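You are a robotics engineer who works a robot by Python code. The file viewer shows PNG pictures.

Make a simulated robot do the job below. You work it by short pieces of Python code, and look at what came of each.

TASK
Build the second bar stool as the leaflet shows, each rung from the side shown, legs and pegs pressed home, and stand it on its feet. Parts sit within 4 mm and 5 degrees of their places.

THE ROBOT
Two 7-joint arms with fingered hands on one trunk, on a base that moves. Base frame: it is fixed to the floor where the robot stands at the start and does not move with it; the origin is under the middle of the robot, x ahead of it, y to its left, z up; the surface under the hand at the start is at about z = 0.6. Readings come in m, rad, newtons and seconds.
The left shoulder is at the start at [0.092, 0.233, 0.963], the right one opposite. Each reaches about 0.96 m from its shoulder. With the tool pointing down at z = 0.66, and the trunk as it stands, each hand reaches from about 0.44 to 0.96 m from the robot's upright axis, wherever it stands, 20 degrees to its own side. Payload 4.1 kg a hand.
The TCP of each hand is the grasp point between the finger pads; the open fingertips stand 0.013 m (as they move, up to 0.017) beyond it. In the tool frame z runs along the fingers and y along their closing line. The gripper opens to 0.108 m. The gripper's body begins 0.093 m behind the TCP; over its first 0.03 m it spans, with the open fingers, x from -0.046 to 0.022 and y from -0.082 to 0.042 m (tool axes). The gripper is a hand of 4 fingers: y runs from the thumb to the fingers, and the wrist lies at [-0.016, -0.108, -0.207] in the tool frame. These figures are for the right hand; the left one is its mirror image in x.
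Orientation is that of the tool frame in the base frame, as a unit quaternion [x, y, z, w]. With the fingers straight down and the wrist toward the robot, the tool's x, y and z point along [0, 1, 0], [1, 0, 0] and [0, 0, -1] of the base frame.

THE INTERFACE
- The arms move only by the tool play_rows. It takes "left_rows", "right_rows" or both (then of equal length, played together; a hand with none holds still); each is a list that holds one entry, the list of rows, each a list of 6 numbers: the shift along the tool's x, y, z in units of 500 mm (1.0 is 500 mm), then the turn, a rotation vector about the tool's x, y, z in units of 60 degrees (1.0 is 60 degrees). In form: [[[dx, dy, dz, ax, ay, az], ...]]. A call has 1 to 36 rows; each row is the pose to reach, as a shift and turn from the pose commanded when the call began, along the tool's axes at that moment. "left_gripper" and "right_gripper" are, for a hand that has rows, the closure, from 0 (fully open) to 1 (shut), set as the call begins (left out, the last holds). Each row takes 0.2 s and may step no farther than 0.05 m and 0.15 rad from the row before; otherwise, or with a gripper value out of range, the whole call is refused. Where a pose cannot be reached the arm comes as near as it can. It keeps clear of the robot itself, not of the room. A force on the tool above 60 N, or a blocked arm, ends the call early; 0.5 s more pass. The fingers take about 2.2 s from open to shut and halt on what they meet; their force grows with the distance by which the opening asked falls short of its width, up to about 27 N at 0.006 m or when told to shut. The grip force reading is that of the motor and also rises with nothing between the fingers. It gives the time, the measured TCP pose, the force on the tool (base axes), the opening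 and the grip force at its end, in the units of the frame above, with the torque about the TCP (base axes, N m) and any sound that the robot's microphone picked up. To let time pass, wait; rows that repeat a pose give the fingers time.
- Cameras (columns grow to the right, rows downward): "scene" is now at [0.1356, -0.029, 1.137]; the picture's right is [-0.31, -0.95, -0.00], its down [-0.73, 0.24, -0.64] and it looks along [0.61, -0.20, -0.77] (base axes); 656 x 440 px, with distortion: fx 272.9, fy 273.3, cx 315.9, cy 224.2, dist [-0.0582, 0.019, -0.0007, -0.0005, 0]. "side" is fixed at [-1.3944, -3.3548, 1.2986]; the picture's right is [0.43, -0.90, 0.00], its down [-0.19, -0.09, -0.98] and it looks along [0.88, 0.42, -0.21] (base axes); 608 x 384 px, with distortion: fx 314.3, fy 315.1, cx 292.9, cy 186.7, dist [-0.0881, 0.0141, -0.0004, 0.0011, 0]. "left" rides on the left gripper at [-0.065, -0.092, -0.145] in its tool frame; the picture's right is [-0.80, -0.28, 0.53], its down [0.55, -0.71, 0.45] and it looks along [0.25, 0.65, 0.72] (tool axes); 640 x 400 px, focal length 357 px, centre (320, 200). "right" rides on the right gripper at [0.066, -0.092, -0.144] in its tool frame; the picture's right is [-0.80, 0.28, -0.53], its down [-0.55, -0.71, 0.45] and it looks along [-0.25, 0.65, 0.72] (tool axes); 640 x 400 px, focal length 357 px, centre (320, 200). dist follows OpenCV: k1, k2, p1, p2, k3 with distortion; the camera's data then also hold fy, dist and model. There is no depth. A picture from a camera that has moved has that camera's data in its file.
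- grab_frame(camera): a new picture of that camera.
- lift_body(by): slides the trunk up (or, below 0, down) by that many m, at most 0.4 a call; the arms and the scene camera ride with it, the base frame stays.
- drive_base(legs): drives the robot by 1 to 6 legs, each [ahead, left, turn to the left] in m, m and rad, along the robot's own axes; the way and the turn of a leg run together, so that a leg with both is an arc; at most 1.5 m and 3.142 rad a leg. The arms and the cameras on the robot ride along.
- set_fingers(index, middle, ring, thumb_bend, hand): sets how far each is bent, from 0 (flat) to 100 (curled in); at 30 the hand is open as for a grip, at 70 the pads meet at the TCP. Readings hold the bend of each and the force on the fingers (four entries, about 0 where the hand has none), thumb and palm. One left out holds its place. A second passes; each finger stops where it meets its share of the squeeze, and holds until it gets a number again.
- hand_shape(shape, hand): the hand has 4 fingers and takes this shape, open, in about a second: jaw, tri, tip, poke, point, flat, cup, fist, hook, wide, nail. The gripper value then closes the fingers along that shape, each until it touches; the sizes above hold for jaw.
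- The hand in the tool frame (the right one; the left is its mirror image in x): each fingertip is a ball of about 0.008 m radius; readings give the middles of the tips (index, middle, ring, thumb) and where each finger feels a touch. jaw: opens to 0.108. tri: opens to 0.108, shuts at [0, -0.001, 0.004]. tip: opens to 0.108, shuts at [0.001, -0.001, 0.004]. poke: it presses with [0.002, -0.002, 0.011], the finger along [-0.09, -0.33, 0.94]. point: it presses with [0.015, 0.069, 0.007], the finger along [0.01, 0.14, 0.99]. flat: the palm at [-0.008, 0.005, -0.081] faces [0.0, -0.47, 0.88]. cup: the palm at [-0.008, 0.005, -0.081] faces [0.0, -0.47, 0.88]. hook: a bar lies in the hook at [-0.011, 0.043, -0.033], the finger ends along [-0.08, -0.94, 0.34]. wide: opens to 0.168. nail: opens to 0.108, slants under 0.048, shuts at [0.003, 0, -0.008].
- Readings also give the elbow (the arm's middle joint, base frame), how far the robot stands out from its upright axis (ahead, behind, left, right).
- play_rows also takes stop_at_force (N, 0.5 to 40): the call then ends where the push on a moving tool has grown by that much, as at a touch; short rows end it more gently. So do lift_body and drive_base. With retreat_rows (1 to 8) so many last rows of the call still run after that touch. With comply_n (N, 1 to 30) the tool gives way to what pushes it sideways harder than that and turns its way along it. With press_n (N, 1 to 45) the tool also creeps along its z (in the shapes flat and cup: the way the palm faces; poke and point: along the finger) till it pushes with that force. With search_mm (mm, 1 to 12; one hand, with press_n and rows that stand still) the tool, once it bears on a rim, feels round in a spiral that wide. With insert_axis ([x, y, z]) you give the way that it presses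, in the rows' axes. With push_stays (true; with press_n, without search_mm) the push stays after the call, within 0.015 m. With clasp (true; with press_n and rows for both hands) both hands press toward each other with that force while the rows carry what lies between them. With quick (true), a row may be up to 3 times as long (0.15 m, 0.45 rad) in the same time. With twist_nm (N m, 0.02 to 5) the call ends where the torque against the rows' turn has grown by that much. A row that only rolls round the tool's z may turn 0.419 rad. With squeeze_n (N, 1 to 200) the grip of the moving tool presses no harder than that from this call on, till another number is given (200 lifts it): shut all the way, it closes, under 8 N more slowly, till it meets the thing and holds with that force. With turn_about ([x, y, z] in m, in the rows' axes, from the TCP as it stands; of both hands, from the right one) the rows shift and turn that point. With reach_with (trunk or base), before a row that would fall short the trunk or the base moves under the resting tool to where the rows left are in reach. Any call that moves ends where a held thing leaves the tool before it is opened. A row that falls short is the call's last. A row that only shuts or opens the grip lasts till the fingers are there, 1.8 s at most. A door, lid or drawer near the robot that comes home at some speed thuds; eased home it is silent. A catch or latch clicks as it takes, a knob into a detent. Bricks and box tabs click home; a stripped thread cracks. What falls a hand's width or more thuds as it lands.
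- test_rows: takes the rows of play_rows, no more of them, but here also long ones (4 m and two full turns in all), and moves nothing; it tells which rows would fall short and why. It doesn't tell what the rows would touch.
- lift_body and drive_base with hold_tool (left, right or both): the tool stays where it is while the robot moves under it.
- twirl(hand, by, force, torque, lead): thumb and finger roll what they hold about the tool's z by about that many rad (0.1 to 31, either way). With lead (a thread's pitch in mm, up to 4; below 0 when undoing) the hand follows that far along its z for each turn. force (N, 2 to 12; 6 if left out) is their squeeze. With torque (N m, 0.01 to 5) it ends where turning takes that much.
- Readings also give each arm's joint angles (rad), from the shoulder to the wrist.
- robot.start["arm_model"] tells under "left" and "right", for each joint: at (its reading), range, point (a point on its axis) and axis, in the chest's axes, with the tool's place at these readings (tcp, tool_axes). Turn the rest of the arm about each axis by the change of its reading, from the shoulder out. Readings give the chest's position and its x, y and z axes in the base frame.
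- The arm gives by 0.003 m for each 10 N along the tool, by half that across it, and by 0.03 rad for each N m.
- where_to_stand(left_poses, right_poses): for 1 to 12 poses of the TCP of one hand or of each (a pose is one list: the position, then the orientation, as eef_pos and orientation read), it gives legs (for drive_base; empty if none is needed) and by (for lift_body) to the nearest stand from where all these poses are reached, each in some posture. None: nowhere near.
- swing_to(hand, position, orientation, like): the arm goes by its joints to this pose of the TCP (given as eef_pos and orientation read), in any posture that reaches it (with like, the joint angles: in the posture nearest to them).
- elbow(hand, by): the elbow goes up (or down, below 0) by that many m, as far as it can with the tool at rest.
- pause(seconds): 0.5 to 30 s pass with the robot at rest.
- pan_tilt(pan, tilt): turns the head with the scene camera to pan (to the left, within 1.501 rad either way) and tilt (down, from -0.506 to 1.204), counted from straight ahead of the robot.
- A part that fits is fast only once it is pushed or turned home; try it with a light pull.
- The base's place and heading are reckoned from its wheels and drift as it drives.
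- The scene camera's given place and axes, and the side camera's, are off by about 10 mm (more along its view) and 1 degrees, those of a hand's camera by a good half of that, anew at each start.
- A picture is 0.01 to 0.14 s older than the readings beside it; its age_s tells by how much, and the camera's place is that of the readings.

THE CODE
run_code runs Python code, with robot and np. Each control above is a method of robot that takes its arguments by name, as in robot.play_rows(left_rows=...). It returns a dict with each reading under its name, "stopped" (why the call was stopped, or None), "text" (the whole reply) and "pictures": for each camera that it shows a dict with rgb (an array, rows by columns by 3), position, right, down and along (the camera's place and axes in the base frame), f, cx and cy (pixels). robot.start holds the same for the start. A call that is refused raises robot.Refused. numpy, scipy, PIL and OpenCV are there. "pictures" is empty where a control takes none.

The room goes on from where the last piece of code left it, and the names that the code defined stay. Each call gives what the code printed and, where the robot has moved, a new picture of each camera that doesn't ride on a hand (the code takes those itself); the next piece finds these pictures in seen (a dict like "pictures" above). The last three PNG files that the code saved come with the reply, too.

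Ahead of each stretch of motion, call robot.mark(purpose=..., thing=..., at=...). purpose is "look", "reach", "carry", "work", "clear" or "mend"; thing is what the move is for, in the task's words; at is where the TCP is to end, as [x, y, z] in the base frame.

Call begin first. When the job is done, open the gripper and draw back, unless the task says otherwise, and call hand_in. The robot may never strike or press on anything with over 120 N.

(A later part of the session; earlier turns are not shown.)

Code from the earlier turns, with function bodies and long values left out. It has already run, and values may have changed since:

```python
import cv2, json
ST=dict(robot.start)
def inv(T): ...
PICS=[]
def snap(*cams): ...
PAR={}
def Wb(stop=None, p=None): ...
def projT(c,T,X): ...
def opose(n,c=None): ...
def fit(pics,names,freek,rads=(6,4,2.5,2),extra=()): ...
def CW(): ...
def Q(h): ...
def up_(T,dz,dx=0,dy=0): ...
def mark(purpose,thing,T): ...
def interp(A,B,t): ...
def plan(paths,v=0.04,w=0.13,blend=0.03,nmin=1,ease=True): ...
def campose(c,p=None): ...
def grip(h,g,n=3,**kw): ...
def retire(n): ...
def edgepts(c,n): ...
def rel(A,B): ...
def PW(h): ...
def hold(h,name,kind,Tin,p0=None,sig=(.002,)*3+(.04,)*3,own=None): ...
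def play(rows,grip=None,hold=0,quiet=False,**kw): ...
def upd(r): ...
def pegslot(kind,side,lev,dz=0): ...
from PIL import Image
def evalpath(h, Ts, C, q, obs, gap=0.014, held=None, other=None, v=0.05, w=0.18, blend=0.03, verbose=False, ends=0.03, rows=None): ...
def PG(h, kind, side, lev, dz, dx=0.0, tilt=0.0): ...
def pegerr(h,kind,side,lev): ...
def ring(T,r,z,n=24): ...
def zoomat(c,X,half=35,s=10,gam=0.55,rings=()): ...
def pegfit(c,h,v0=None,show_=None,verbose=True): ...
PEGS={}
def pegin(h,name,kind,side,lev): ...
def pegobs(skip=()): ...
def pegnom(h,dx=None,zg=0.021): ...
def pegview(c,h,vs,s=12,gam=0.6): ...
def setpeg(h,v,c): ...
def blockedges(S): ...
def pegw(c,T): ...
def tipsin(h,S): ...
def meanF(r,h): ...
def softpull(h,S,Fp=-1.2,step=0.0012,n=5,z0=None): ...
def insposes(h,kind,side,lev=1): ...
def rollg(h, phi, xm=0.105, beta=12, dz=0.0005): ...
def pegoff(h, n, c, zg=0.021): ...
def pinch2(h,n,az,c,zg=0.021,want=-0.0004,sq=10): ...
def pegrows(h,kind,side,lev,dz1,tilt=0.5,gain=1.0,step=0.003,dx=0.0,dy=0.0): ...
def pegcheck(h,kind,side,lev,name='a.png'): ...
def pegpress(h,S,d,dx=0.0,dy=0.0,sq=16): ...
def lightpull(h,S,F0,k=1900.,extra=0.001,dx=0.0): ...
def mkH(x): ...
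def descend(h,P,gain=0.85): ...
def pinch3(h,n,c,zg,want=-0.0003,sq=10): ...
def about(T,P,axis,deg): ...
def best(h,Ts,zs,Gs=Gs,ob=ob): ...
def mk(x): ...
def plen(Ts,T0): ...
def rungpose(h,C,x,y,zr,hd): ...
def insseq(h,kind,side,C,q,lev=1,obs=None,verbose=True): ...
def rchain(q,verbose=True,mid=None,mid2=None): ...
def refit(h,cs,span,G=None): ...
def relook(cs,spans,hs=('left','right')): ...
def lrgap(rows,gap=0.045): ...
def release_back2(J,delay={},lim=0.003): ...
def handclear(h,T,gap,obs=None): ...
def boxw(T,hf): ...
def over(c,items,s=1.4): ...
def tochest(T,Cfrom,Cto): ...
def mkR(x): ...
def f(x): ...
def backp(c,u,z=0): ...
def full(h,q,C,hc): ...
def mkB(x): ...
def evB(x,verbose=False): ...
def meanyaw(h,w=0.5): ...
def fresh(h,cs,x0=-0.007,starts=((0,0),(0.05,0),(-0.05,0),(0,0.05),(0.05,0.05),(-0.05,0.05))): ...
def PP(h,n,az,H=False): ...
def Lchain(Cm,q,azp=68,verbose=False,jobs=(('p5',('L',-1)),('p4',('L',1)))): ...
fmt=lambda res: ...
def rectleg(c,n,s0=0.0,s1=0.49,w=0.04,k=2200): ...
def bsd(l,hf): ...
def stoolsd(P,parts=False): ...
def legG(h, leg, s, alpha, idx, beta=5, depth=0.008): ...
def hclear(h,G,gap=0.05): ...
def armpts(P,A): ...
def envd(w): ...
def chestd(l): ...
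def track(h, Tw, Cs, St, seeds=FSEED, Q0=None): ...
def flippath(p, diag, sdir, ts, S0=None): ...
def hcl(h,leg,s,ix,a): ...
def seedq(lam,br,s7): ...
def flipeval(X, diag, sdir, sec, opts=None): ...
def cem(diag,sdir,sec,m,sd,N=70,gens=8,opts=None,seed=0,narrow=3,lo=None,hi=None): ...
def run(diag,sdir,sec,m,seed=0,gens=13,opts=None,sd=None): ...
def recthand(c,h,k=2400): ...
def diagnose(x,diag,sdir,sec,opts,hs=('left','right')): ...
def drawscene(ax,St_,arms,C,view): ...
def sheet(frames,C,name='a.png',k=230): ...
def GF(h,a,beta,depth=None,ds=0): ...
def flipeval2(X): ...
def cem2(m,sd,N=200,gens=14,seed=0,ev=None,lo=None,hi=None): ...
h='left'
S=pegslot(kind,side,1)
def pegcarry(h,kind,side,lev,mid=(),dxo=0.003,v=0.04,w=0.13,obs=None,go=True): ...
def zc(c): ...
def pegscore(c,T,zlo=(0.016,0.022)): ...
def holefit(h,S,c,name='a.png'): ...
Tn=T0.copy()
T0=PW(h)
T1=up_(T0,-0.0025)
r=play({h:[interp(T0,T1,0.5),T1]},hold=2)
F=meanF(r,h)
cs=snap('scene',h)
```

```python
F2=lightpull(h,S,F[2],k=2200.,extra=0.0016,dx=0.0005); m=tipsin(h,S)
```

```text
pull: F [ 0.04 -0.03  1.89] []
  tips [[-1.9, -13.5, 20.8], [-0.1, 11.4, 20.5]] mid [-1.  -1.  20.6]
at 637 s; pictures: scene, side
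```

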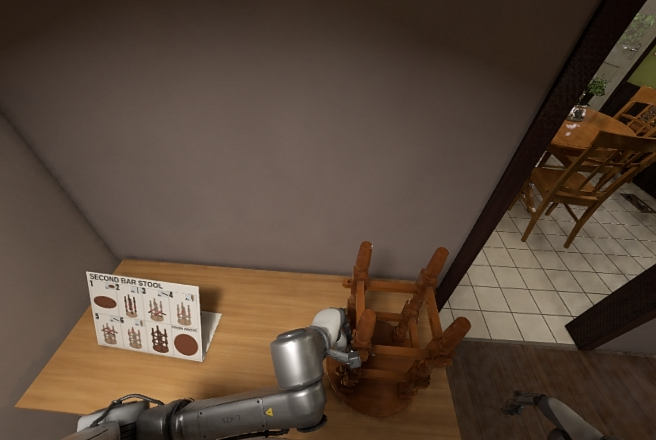

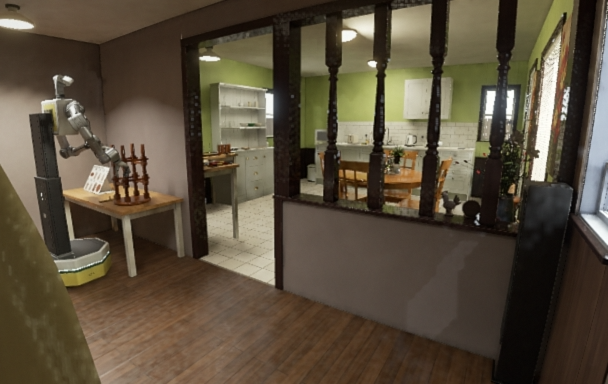

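```python
T0=PW(h); T1=up_(T0,0.0024); T1[:3,3]+=S[:3,0]*0.0003; r=play({h:[T1]},hold=2,quiet=True); print(meanF(r,h),[l for l in r['text'].split('\n') if 'heard' in l]); m=tipsin(h,S)
```

```text
[ 0.37 -0.01  0.06] []
  tips [[-1.5, -12.5, 22.0], [-0.2, 11.7, 22.8]] mid [-0.9 -0.4 22.4]
at 639 s; pictures: scene, side
```

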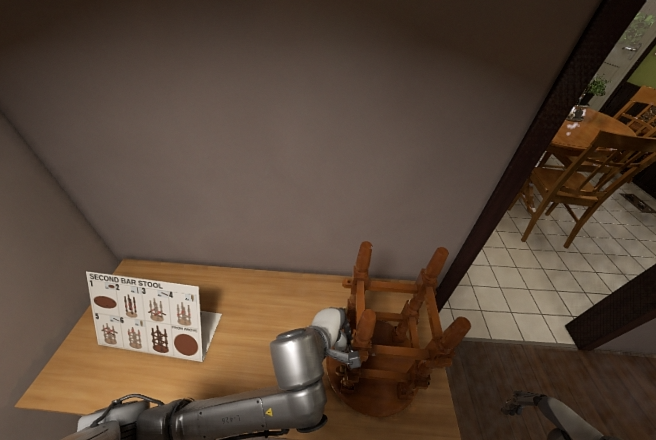

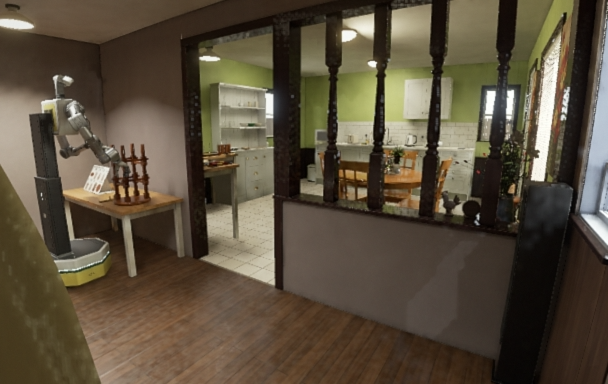

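```python
T0=PW(h); T1=up_(T0,0.0015); r=play({h:[T1]},hold=2,quiet=True); print(meanF(r,h),[l for l in r['text'].split('\n') if 'heard' in l],ST['left_touch'],ST['left_gripper_force'])
cs=snap('scene',h); fit(cs,None,[],(3,2,2)); m=tipsin(h,S); Tpg=holefit(h,S,cs[1])
```

```text
[ 0.41 -1.61 -0.12] [] [[-0.0007, 0.0059, 0.0047], None, None, [0.0011, -0.0069, 0.0026]] 7.5
pics [(479, 'scene'), (480, 'left')]
median resid 0.26 px 1679
  tips [[-0.5, -11.0, 21.8], [0.8, 13.1, 22.6]] mid [ 0.2  1.  22.2]
  holefit: at hole [1.4 0.3] dz 4.3 tilt out 0.4 side -3.2 pinch in peg frame [-1.4 -0.4 17.9]
at 640 s; pictures: scene, side, a.png
```

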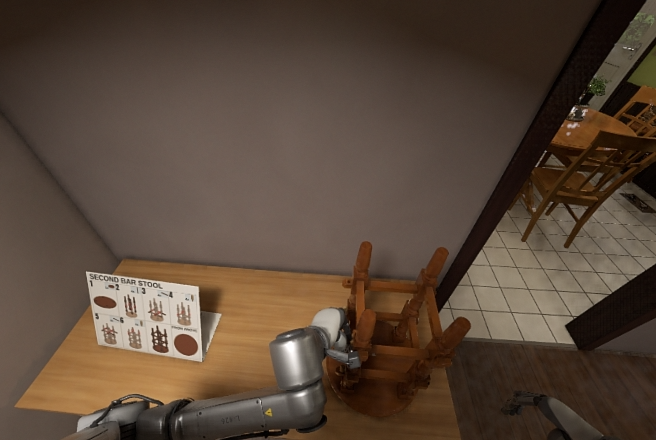

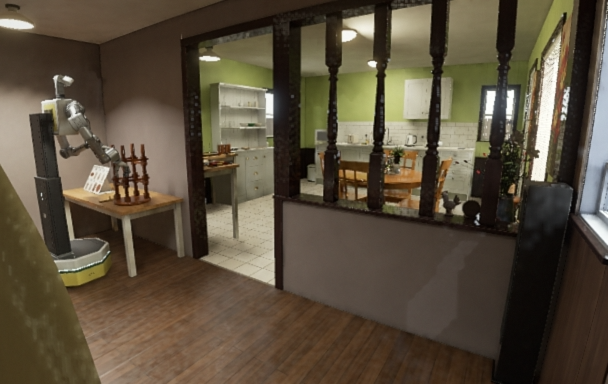

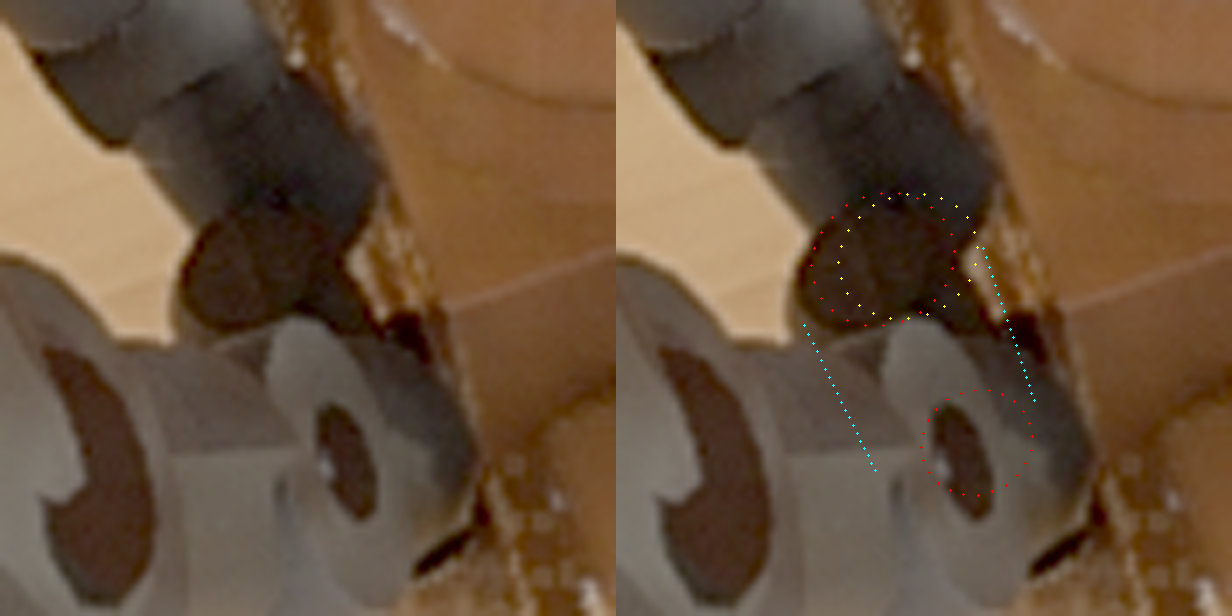

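```python
pegin('left','PL-1','L',-1,1)
T0=PW(h); T1=up_(T0,0.018); T1[:3,3]+=S[:3,0]*0.006; Ta=T0.copy(); Ta[:3,3]+=S[:3,0]*0.001
mark('clear','peg',T1)
r=play({h:[T0,Ta,interp(Ta,T1,0.3),interp(Ta,T1,0.7),T1]},{h:0.76})
cs=snap('scene','left','right'); fit(cs,None,['dPL-1'],(3,2,2)); print(PAR['dPL-1']*1000)
c=cs[1]; X=S[:3,3]+[0,0,0.02]; Image.fromarray(np.hstack([zoomat(c,X,50,6,0.5),zoomat(c,X,50,6,0.5,pegw(c,S)+[(blockedges(S),(0,255,0))]),zoomat(cs[0],X,20,15,0.5)])).save('a.png')
```

```text
t 642.2 stopped: None base [-0.0072, -0.5816, -0.143] chest z 1.4225
  left [0.3815, -0.7117, 1.0142] F [0.1, -0.8, 1.0] M [0.02, -0.04, 0.03] gap 0.028 grip 0.1 ff [0.0, 0.0, 0.0, 0.0, 0.1, 0.0] q [0.305, 0.34, -1.216, 2.203, -0.143, -1.428, 1.463]
  err left [-1.2 -1.2 -2.5 -0.3  0.1 -1. ]
[]
pics [(481, 'scene'), (482, 'left'), (483, 'right')]
median resid 0.34 px 2529
[-0.6774 -0.0642 -0.3326]
at 642 s; pictures: scene, side, a.png
```

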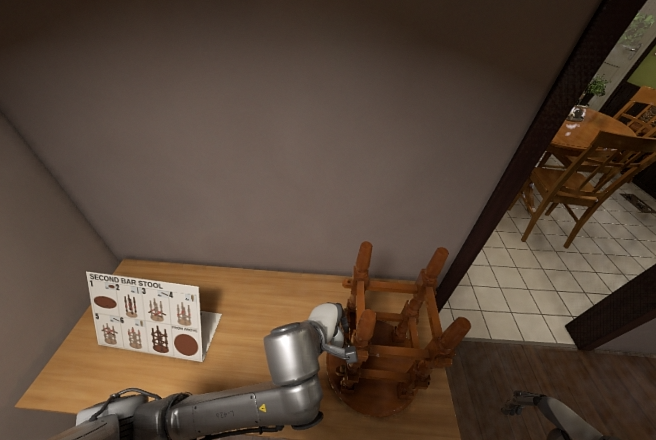

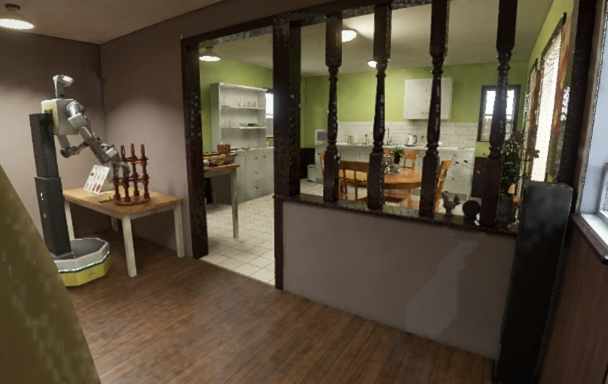

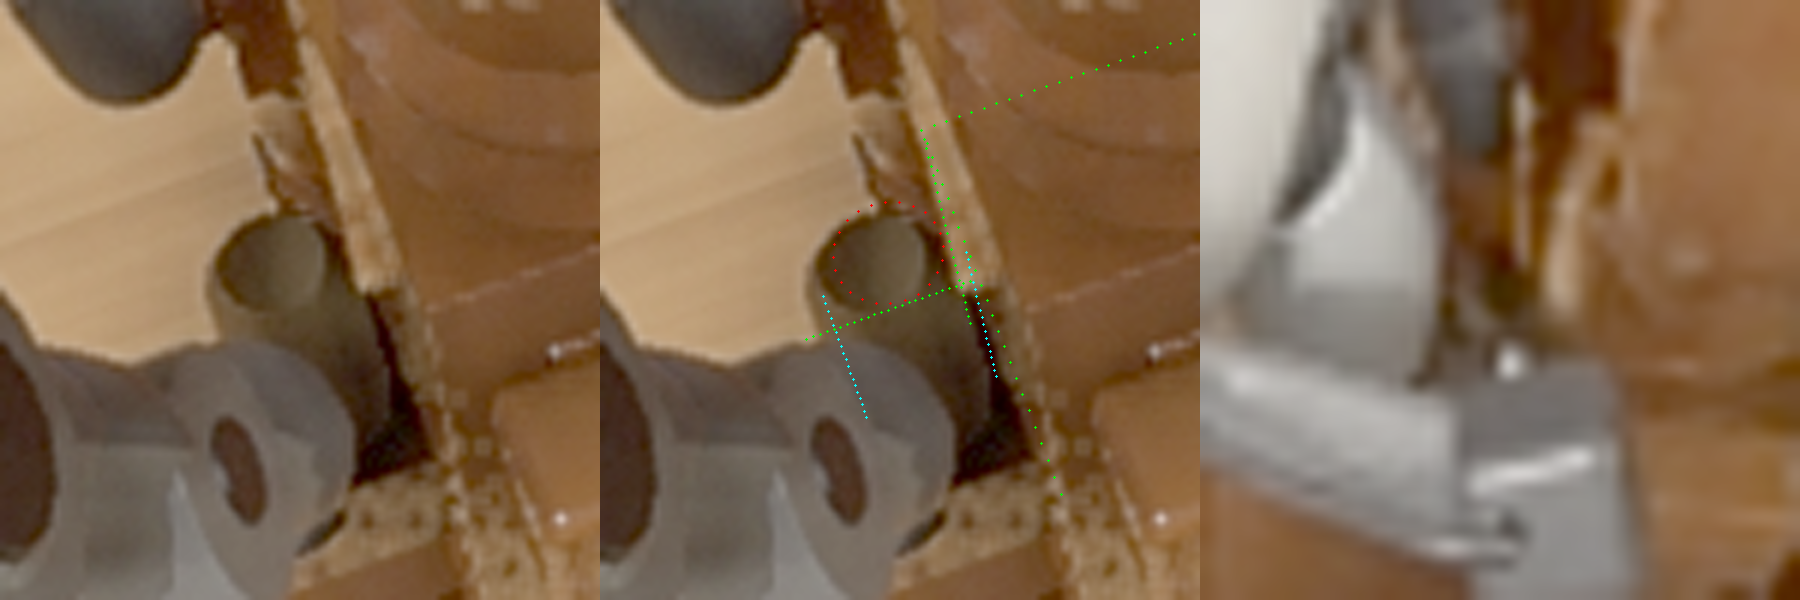

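```python
def pegfetch(h,n,az,H=False,pre=(),v=0.04,w=0.13,go=True):
    P=PP(h,n,az,H); obn=pegobs((n,)); Ts=list(pre)+[up_(P,0.09,0,0.015),up_(P,0.032)]
    o=evalpath(h,Ts,CW(),Q(h),obn,gap=0.026,v=v,w=w,blend=0.025,verbose=True)
    if not go: return o
    assert o['slack']>-0.003 and o['e']<0.002 and o['dq']<0.45
    mark('reach','peg',up_(P,0.032)); r=play(plan({h:Ts},v=v,w=w,blend=0.025),{h:0.77})
    cs=snap('scene',h); fit(cs,None,[],(3,2,2)); print(rel(up_(P,0.032),PW(h)))
    cs=descend(h,P); Tp,o_,Gf=pegoff(h,n,cs[1],0.024 if H else 0.021); c=cs[1]
    X=opose(n)[:3,3]+[0,0,0.022]; Image.fromarray(np.hstack([zoomat(c,X,44,7,0.5),zoomat(c,X,44,7,0.5,pegw(c,Tp))])).save('a.png'); return cs,o_
n='p4'; T0=PW(h); Ta=up_(T0,-0.01,0.01,0.06)
cs,o_=pegfetch(h,n,70,pre=[Ta])
```

```text
l n12 m0.28 e0.0000 q6max-0.10 dq0.19 slack0.001 [ 0.35  0.31 -1.28  0.97  0.13 -0.1   1.12] {'L-1+1': (0.008, 0, 0), 'H+1': (0.017, 0, 0), 'p3': (0.02, 3, 12), 'PL-1': (0.012, 0, 0)}
t 645.1 stopped: None base [-0.0072, -0.5816, -0.143] chest z 1.4221
  left [0.4689, -0.626, 0.6743] F [-0.2, -0.1, 0.0] M [0.03, -0.03, 0.01] gap 0.0244 grip 0.1 ff [0.0, 0.0, 0.1, 0.1, 0.0, 0.1] q [0.34, 0.314, -1.262, 0.993, 0.14, -0.113, 1.096]
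  err left [ 0.7 -0.3 -0.6 -1.2  0.9 -0.2]
[]
pics [(484, 'scene'), (485, 'left')]
median resid 0.24 px 1089
[-0.2  -1.95 -0.22  0.02  0.02  0.01]
pics [(486, 'scene'), (487, 'left')]
median resid 0.25 px 1096
  off [-0.96  1.75 -0.44 -0.04  0.08  0.01] [0.9, 0.6, 0.1]
  peg shift [-0.2  0. ] offset from pinch (x,y,z) mm [ 0.1  2.  -0.8]
at 646 s; pictures: scene, side, a.png
```

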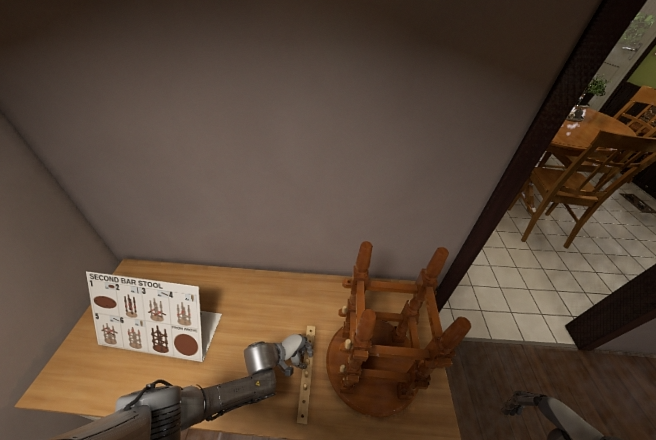

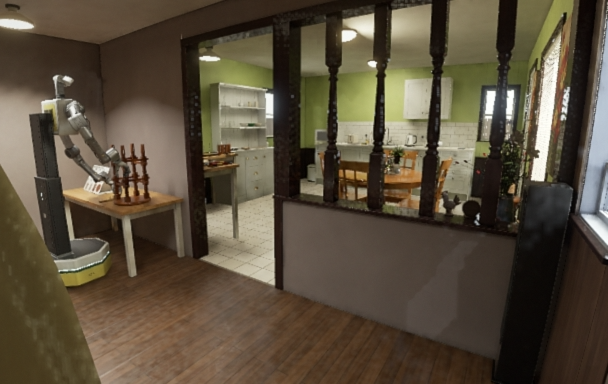

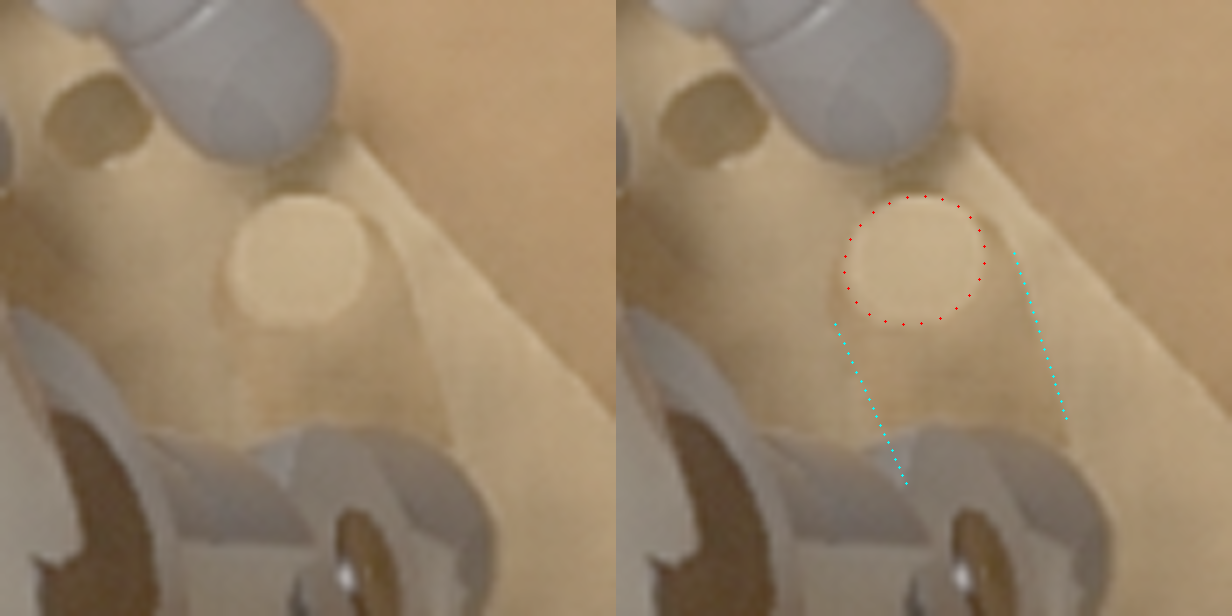

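```python
r=grip(h,1.0,2,squeeze_n=10); retire(n); hold(h,n,'peg',pegnom(h,o_[0],0.021-o_[2]))
kind,side='L',1; S=pegslot(kind,side,1)
o=pegcarry(h,kind,side,1,go=False); print(o['where'])
Sg=PG(h,kind,side,1,0.021,0.003,0.5); mid=[up_(Sg,-0.03,-0.01,0.055)]
o=pegcarry(h,kind,side,1,mid=mid); cs,A=pegcheck(h,kind,side,1); print(ST['left_touch']); _=pegnom(h)
```

```text
t 647.7 stopped: None base [-0.0072, -0.5816, -0.143] chest z 1.422
  left [0.4714, -0.6283, 0.6419] F [-0.7, -1.3, -0.2] M [-0.03, 0.0, 0.03] gap 0.0092 grip 10.3 ff [9.4, 0.0, 0.1, 0.0, 9.4, 0.0] q [0.363, 0.211, -1.278, 0.759, 0.188, 0.016, 1.049]
  tips [[-0.0011, 0.0108, 0.0036], [0.0099, -0.0022, -0.0552], [0.027, -0.0081, -0.0636], [0.0011, -0.0139, 0.0041]] ['left_mean force: [0.0, 0.2, 0.18]', 'left_touch: [[-0.0009, 0.0061, 0.0043], -, -, [0.0002, -0.0078, 0.0036]]', 'right_mean force: [-0.1, 0.03, 0.06]']
  l n14 m0.61 e0.0001 q6max0.02 dq0.18 slack-0.000 [ 0.65  0.33 -1.08  1.77  0.21 -1.15  1.45] {'L+1+1': (0.001, 0, 14), 'L+1': (0.029, 0, 11), 'H+1': (0.01, 0, 14), 'strip': (0.015, 3, 0), 'p3': (0.016, 3, 1)}
(1, 'p3', 3, 0.016)
  l n14 m0.61 e0.0001 q6max0.02 dq0.18 slack-0.000 [ 0.65  0.32 -1.07  1.77  0.21 -1.15  1.44] {'L+1+1': (0.001, 0, 14), 'L+1': (0.028, 0, 12), 'H+1': (0.01, 0, 14), 'strip': (0.015, 3, 0), 'p3': (0.016, 3, 1)}
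t 651.0 stopped: None base [-0.0072, -0.5816, -0.143] chest z 1.4209
  left [0.5632, -0.7577, 1.014] F [-0.5, 0.4, -0.7] M [0.0, -0.01, -0.02] gap 0.01 grip 9.8 ff [9.3, 0.0, 0.0, 0.0, 9.4, 0.0] q [0.649, 0.33, -1.073, 1.778, 0.213, -1.155, 1.445]
  err left [-1.6 -0.3 -0.   4.   0.1 -3.9]
[]
pics [(488, 'scene'), (489, 'left'), (490, 'right')]
median resid 0.37 px 2080
  pegfit left dx -1.2 dy -0.1 grip z 19.1 pivot -1.2 roll 0.1
  peg: tip [ 2.1 -0.9 12.5] underside [ 2.  -1.  23.5] tilt x,y [-0.5 -0.3]
  tips [[2.2, -13.3, 43.3], [3.9, 11.4, 42.0]] mid [ 3.  -1.  42.6]
[[-0.0011, 0.0061, 0.0038], None, None, [-0.0008, -0.0082, 0.0032]]
  dx from touch -1.5
at 651 s; pictures: scene, side, a.png
```

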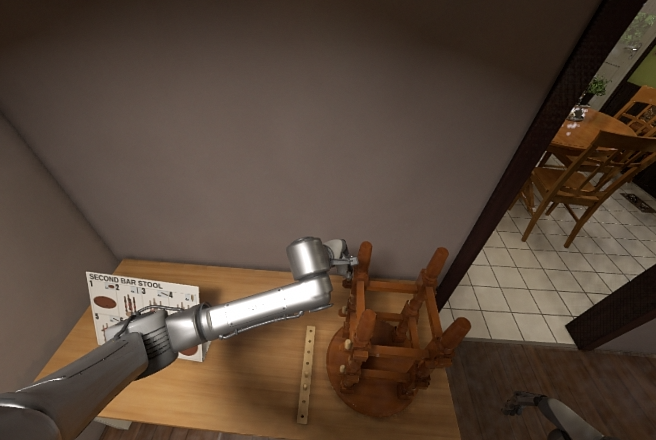

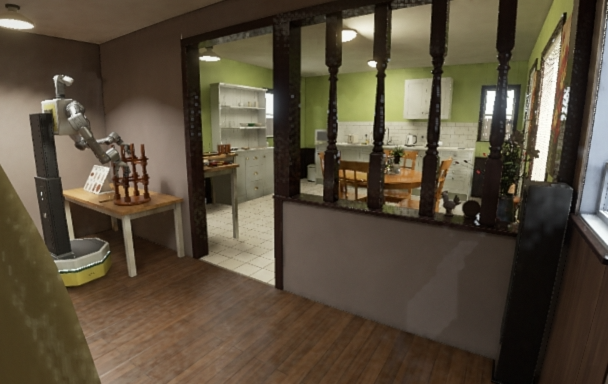

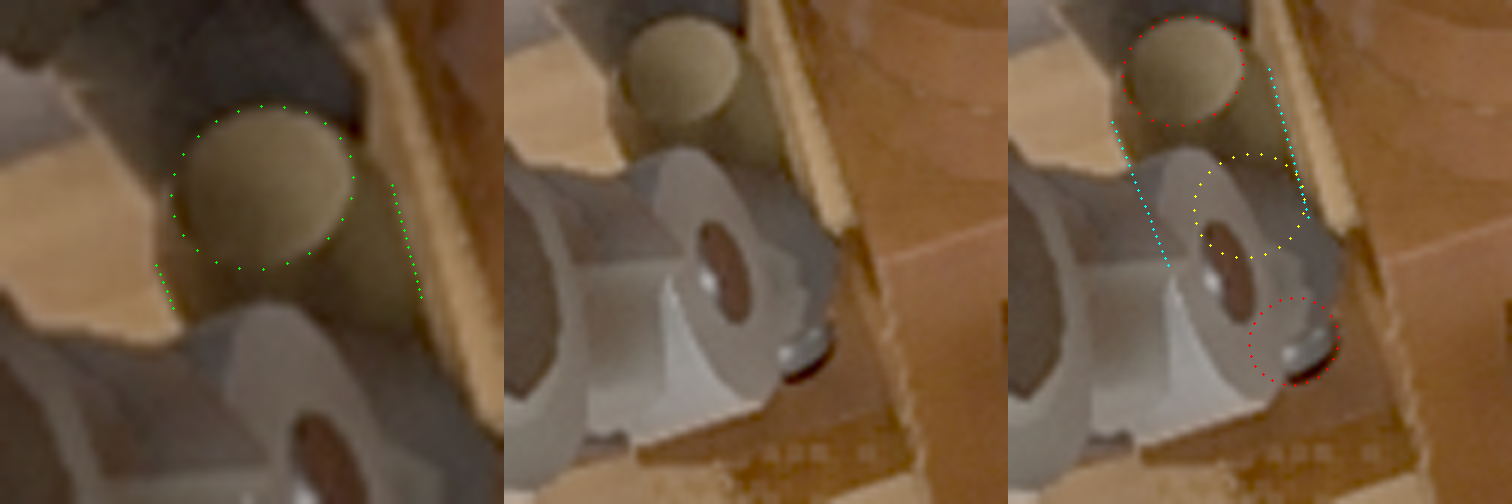

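```python
setpeg(h,(-1.2,-0.1,20.3,-0.8),cs[1]); A=pegerr(h,kind,side,1)
rr=pegrows(h,kind,side,1,0.003,tilt=0.0,gain=1.0,dx=-0.0003,dy=-0.0003); mark('work','peg into the rung',rr[-1]); r=play({h:rr},stop_at_force=4.5)
print(ST['left_touch']); cs=snap('scene',h); fit(cs,None,[],(3,2,2)); m=tipsin(h,S); Tpg=holefit(h,S,cs[1]); _=pegnom(h)
```

```text
peg: tip [ 1.9 -1.  11.3] underside [ 1.9 -1.  22.3] tilt x,y [-0.1 -0.2]
t 652.9 stopped: stopped in row 7 (left hand): the force on the tool changed by as much as was asked; the commanded pose now lies on the row's line, as far along as the tool got base [-0.0072, -0.5816, -0.143] chest z 1.4204
  left [0.5608, -0.7601, 1.0046] F [-0.4, 0.3, 1.5] M [0.03, 0.03, 0.02] gap 0.0101 grip 9.5 ff [9.8, 0.0, 0.0, 0.0, 10.0, 0.0] q [0.646, 0.326, -1.089, 1.758, 0.201, -1.133, 1.457]
  err left [  0.4   0.3 -10.1   1.5   0.4  -4. ]
["stopped in row 7 (left hand): the force on the tool changed by as much as was asked; the commanded pose now lies on the row's line, as far along as the tool got"]
[[-0.0008, 0.0061, 0.004], None, None, [0.0003, -0.007, 0.0026]]
pics [(491, 'scene'), (492, 'left')]
median resid 0.36 px 1275
  tips [[0.2, -12.5, 33.1], [1.1, 11.1, 33.8]] mid [ 0.6 -0.7 33.5]
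  holefit: at hole [0.  0.2] dz 12.5 tilt out -0.4 side 2.1 pinch in peg frame [ 0.8  0.4 21. ]
  dx from touch 0.8
at 653 s; pictures: scene, side, a.png
```

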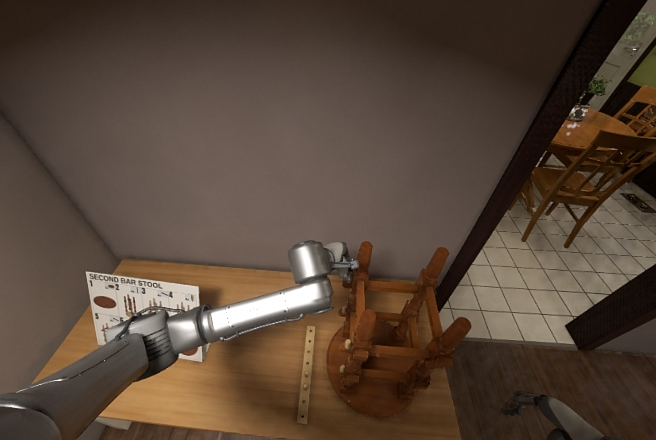

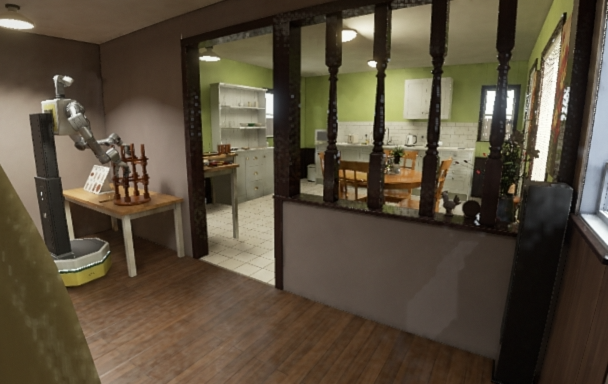

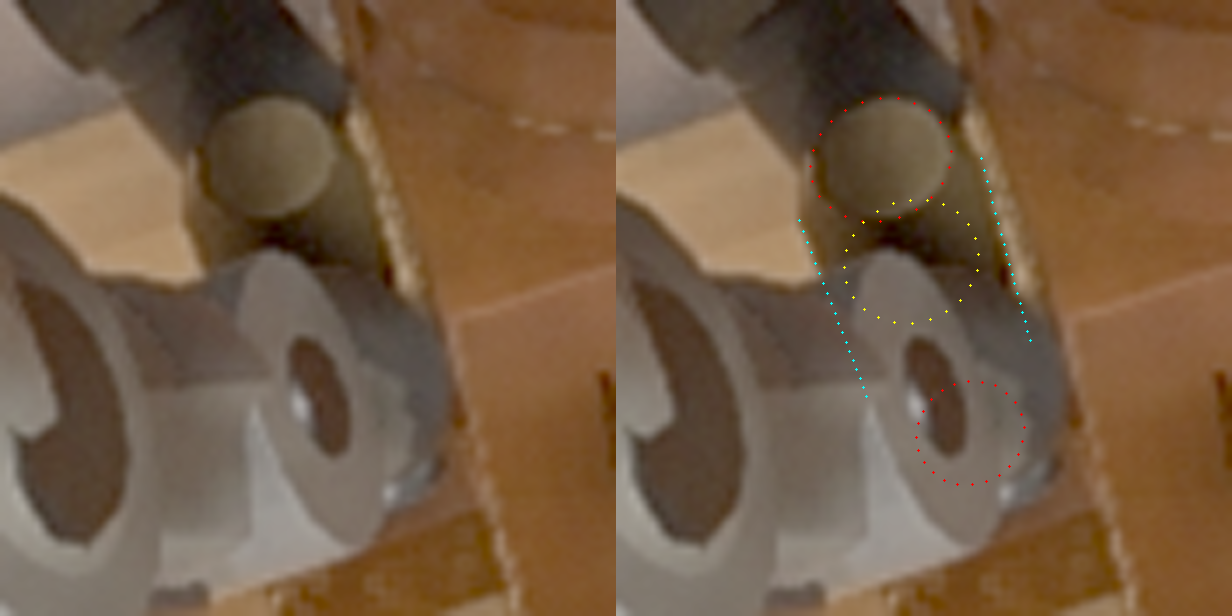

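```python
def views(X,i0,i1=None,maxd=0.75):
    out=[]
    for c in PICS[i0:i1]:
        if c['cam']=='side': continue
        Tc=campose(c); v=X-Tc[:3,3]
        if v@Tc[:3,2]<0.03: continue
        u=projT(c,Tc,X[None])[0]; d=np.linalg.norm(v)
        if 8<u[0]<632 and 8<u[1]<392 and d<maxd: out.append((round(d,2),c['id'],c['cam'],round(-v[2]/d,2)))
    return sorted(out)
V=views(S[:3,3],402); print(V)
def zo(c,S,half=0.022):
    d=np.linalg.norm(S[:3,3]-campose(c)[:3,3]); px=max(8,int(half/d*(357 if c['cam']!='scene' else 273))); k=max(1,int(150/px))
    X=np.array([[x,y,0] for x in np.linspace(-.0083,.0102,12) for y in(-.01,.01)]+[[-.0083,y,0] for y in np.linspace(-.02,.02,14)])@S[:3,:3].T+S[:3,3]
    a=zoomat(c,S[:3,3],px,k,0.5); b=zoomat(c,S[:3,3],px,k,0.5,[(ring(S,.0045,0),(255,0,0)),(X,(0,255,0))])
    return np.vstack([cv2.resize(a,(300,300)),cv2.resize(b,(300,300))])
sel=[v for v in V if v[1] not in(489,492) and v[3]>0.1][:6]; print(sel)
Image.fromarray(np.hstack([zo(PICS[v[1]],S) for v in sel])).save('a.png')
```

```text
[(np.float64(0.21), 492, 'left', np.float64(0.91)), (np.float64(0.22), 489, 'left', np.float64(0.92)), (np.float64(0.33), 465, 'left', np.float64(0.56)), (np.float64(0.33), 468, 'left', np.float64(0.56)), (np.float64(0.33), 476, 'left', np.float64(0.55)), (np.float64(0.33), 478, 'left', np.float64(0.54)), (np.float64(0.33), 480, 'left', np.float64(0.55)), (np.float64(0.34), 471, 'left', np.float64(0.56)), (np.float64(0.34), 474, 'left', np.float64(0.56)), (np.float64(0.34), 482, 'left', np.float64(0.59)), (np.float64(0.35), 462, 'left', np.float64(0.58)), (np.float64(0.63), 409, 'right', np.float64(0.59))]
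[(np.float64(0.33), 465, 'left', np.float64(0.56)), (np.float64(0.33), 468, 'left', np.float64(0.56)), (np.float64(0.33), 476, 'left', np.float64(0.55)), (np.float64(0.33), 478, 'left', np.float64(0.54)), (np.float64(0.33), 480, 'left', np.float64(0.55)), (np.float64(0.34), 471, 'left', np.float64(0.56))]
at 653 s; pictures: a.png
```

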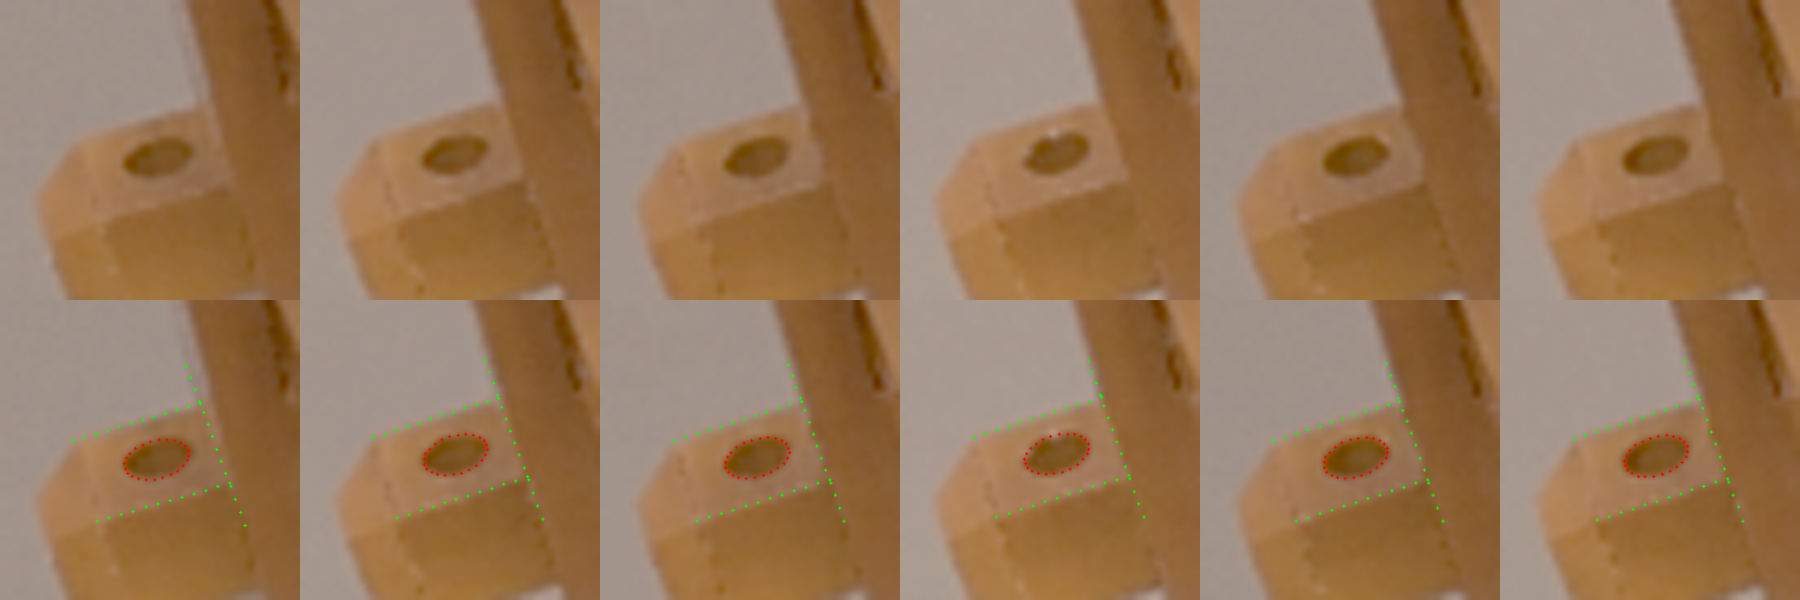

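```python
c=cs[1]; print((PAR['pic%d'%c['id']]*1000).round(1),(PAR['pic489']*1000).round(1),(PAR['pic480']*1000).round(1))
X=S[:3,3]+S[:3,0]*(-0.018)+[0,0,0.03]
def modelpts(c):
    return np.vstack([edgepts(c,n)[0]@opose(n)[:3,:3].T+opose(n)[:3,3] for n in('L+1+1','H+1','L+1') ])
Image.fromarray(np.hstack([zoomat(c,X,100,4,0.5),zoomat(c,X,100,4,0.5,[(blockedges(S),(0,255,0)),(modelpts(c),(255,0,0))])])).save('a.png')
G,I=pegfit(c,h); A=inv(S)@PW(h)@G; print((A@np.array([0,0,-0.013,1]))[:3]*1000,np.degrees(A[:2,2]))
```

```text
[0.2 1.8 0.6 0.6 3.7 0.3] [-0.6  0.5  0.6  0.5  2.3  0.3] [-0.   0.8 -0.3  1.8  1.  -0.1]
  pegfit left dx -0.6 dy -0.1 grip z 20.0 pivot -2.8 roll 0.4
[ 1.2278 -0.4801  0.4809] [-2.0265 -0.4603]
at 653 s; pictures: a.png
```

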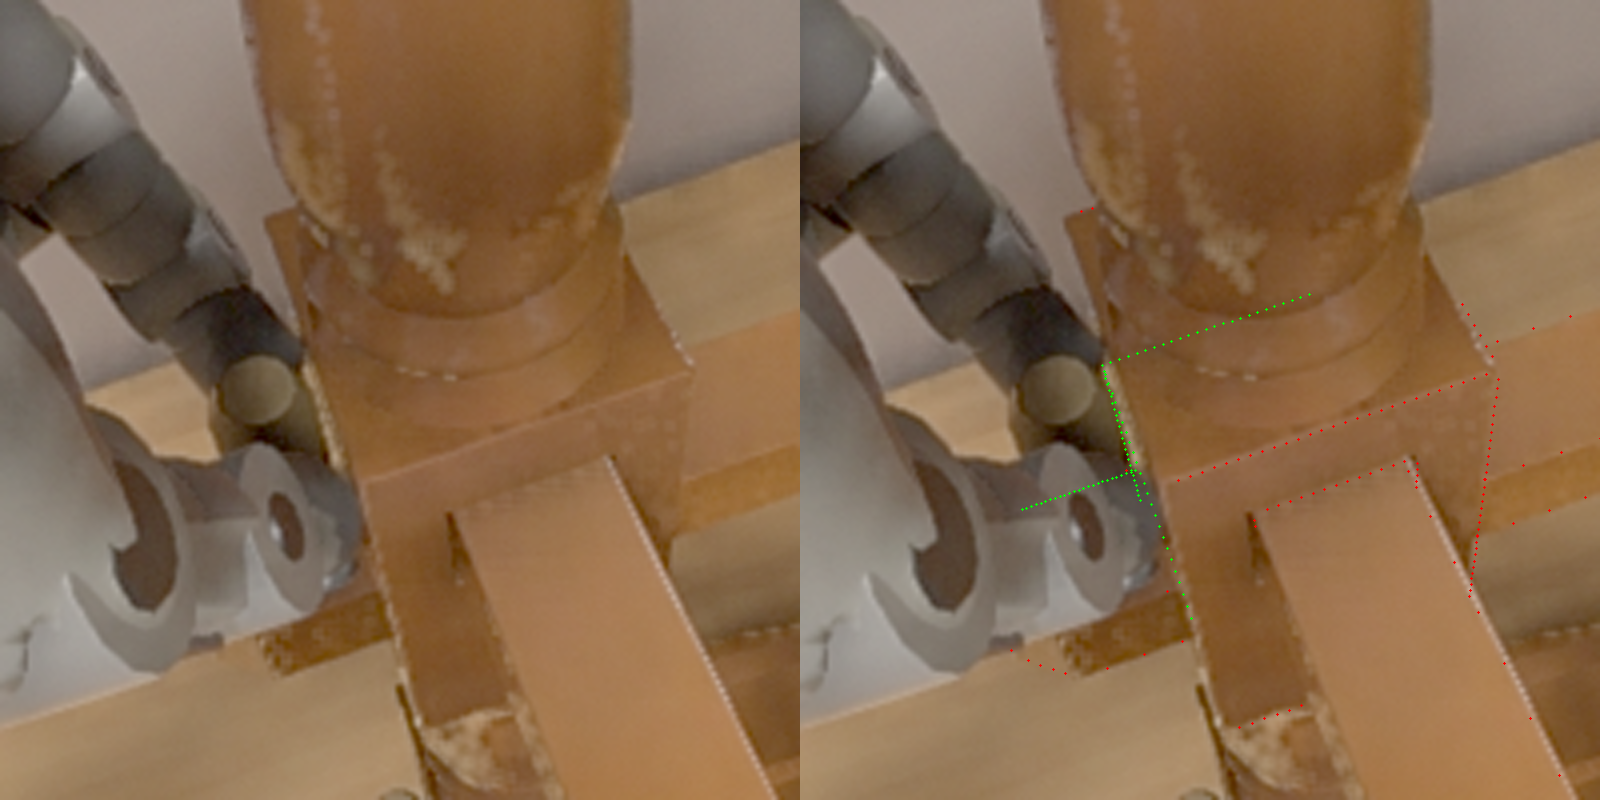

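```python
T0=PW(h); Tn=T0.copy(); Tn[:3,3]+=S[:3,:3]@np.array([-0.0012,-0.0007,0])
rr=[up_(interp(T0,Tn,0.5),0.0013),up_(Tn,0.0013)]+[up_(Tn,-d) for d in(0.001,0.0035,0.006,0.0085,0.011)]
mark('work','peg into the rung',rr[-1]); r=play({h:rr},stop_at_force=5.5)
print(ST['left_touch']); cs=snap('scene',h); fit(cs,None,[],(3,2,2)); m=tipsin(h,S); Tpg=holefit(h,S,cs[1]); _=pegnom(h)
G,I=pegfit(cs[1],h); A=inv(S)@PW(h)@G; print((A@np.array([0,0,-0.013,1]))[:3]*1000,np.degrees(A[:2,2]))
```

```text
t 654.8 stopped: None base [-0.0072, -0.5816, -0.143] chest z 1.4212
  left [0.5619, -0.761, 0.9952] F [0.5, 0.2, 6.1] M [-0.01, 0.0, 0.0] gap 0.0098 grip 9.9 ff [10.2, 0.0, 0.1, 0.0, 10.2, 0.0] q [0.637, 0.319, -1.093, 1.733, 0.188, -1.108, 1.454]
  err left [-0.2 -0.1 -2.6  1.4  4.6 -3.6]
[]
[[-0.0007, 0.0062, 0.0032], None, None, [-0.0007, -0.0084, 0.0031]]
pics [(493, 'scene'), (494, 'left')]
median resid 0.37 px 1266
  tips [[0.1, -13.3, 25.0], [1.0, 10.3, 25.6]] mid [ 0.6 -1.5 25.3]
  holefit: at hole [ 0.4 -0.5] dz 4.4 tilt out -1.4 side 2.5 pinch in peg frame [ 0.8  0.1 20.9]
  dx from touch 0.1
  pegfit left dx -0.5 dy 0.0 grip z 20.2 pivot -4.3 roll 0.3
[ 2.0705 -1.4063 -7.8924] [-3.3938 -0.1491]
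at 655 s; pictures: scene, side, a.png
```

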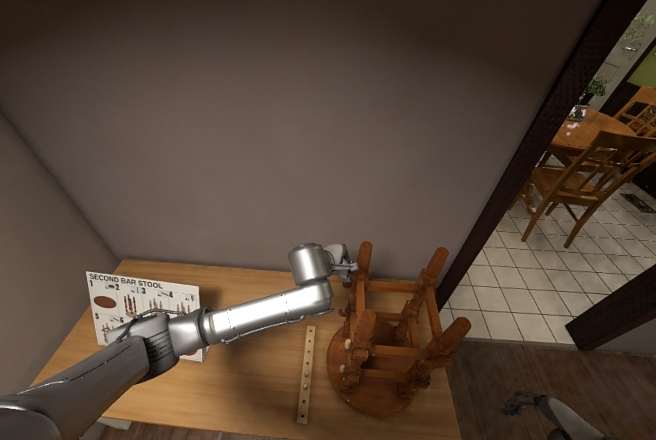

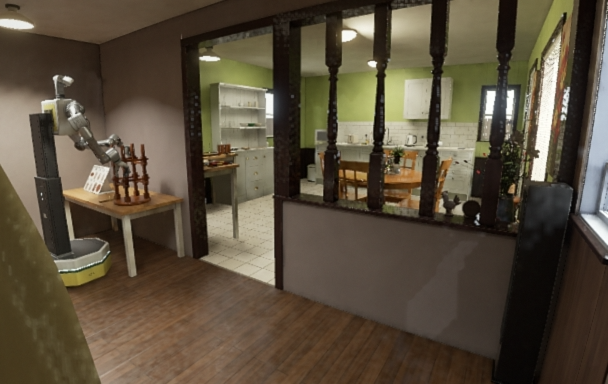

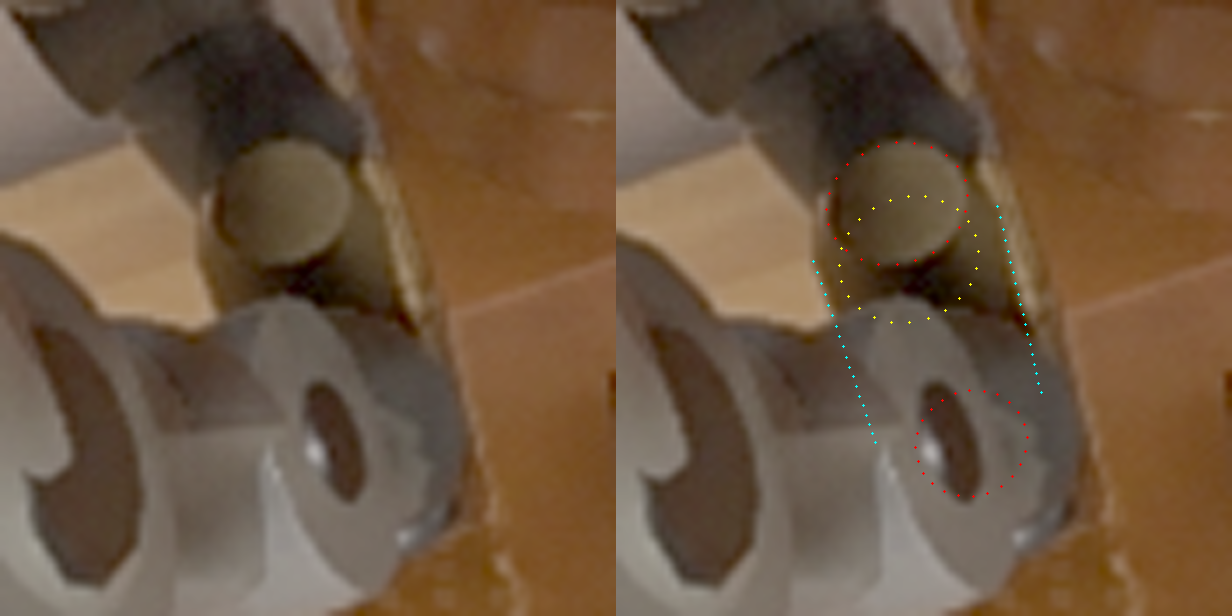

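```python
r,F=pegpress(h,S,0.008,dx=0.0,dy=0.0007); print(ST['left_touch'])
cs=snap('scene',h); fit(cs,None,[],(3,2,2)); m=tipsin(h,S); Tpg=holefit(h,S,cs[1])
```

```text
t 656.5 stopped: None base [-0.0072, -0.5816, -0.143] chest z 1.422
  left [0.5637, -0.7586, 0.9901] F [0.3, 6.0, 10.8] M [0.02, -0.02, 0.07] gap 0.0095 grip 16.0 ff [21.2, 0.0, 0.1, 0.0, 17.2, 0.0] q [0.628, 0.316, -1.093, 1.719, 0.178, -1.093, 1.452]
  err left [-2.1 -1.7 -2.6  1.4 -0.6 -5.4]
['left_mean force: [-0.16, 5.12, 11.08]', 'right_mean force: [0.08, 0.19, 0.24]', 'heard: snap']
  F in peg frame [ 5.   1.3 11.1]
[[-0.0045, 0.0065, 0.0059], None, None, [-0.0009, -0.0073, 0.0029]]
pics [(495, 'scene'), (496, 'left')]
median resid 0.35 px 1231
  tips [[-0.6, -12.7, 19.5], [2.1, 10.5, 19.2]] mid [ 0.8 -1.1 19.3]
  holefit: at hole [-0.5 -0.2] dz -0.9 tilt out 1.3 side 2.1 pinch in peg frame [ 0.8 -0.1 20.3]
at 656 s; pictures: scene, side, a.png
```

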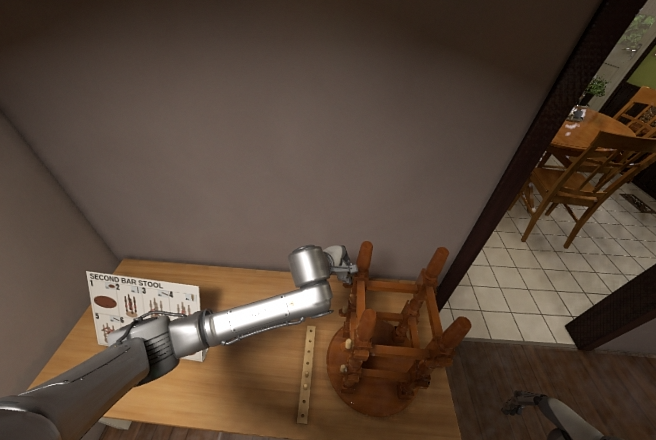

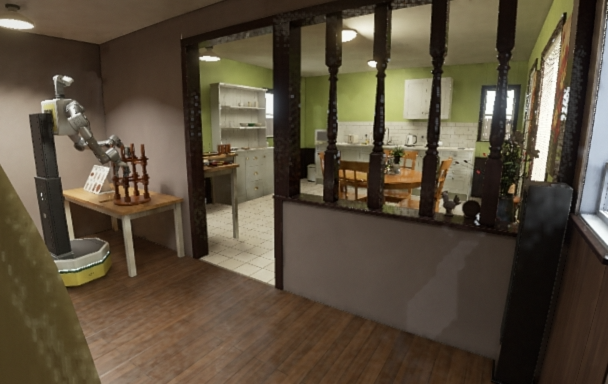

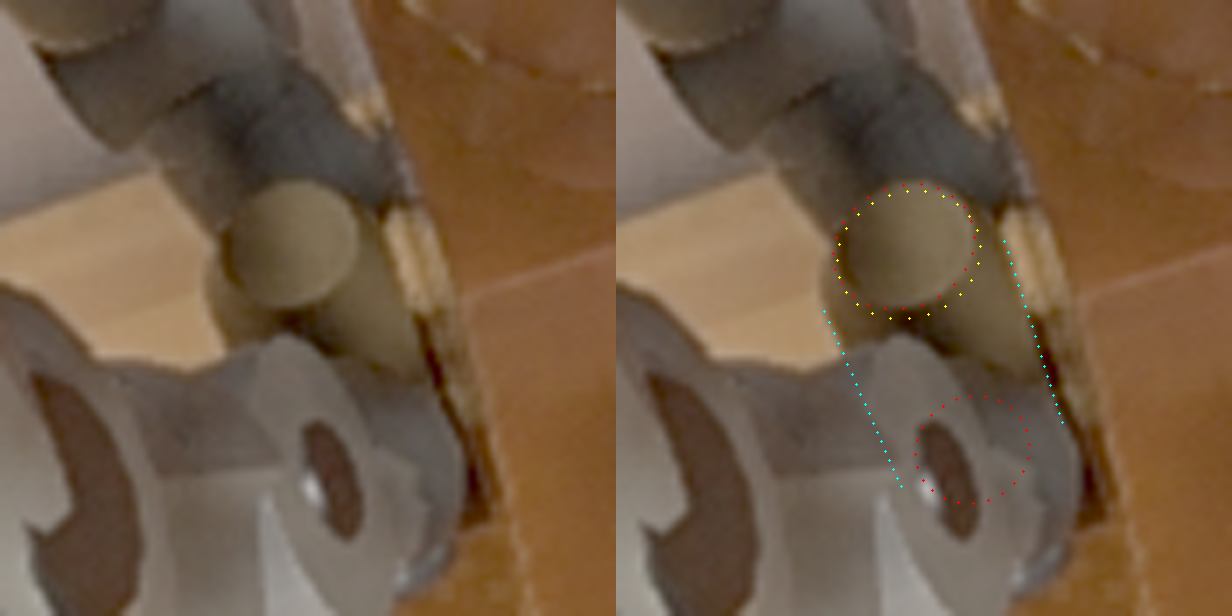

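```python
F2=lightpull(h,S,F[2],k=1700.,extra=0.0018,dx=0.0018); m=tipsin(h,S)
```

```text
pull: F [ 0.14  0.76 -2.75] []
  tips [[-0.8, -13.2, 20.6], [2.5, 11.0, 21.6]] mid [ 0.8 -1.1 21.1]
at 657 s; pictures: scene, side
```

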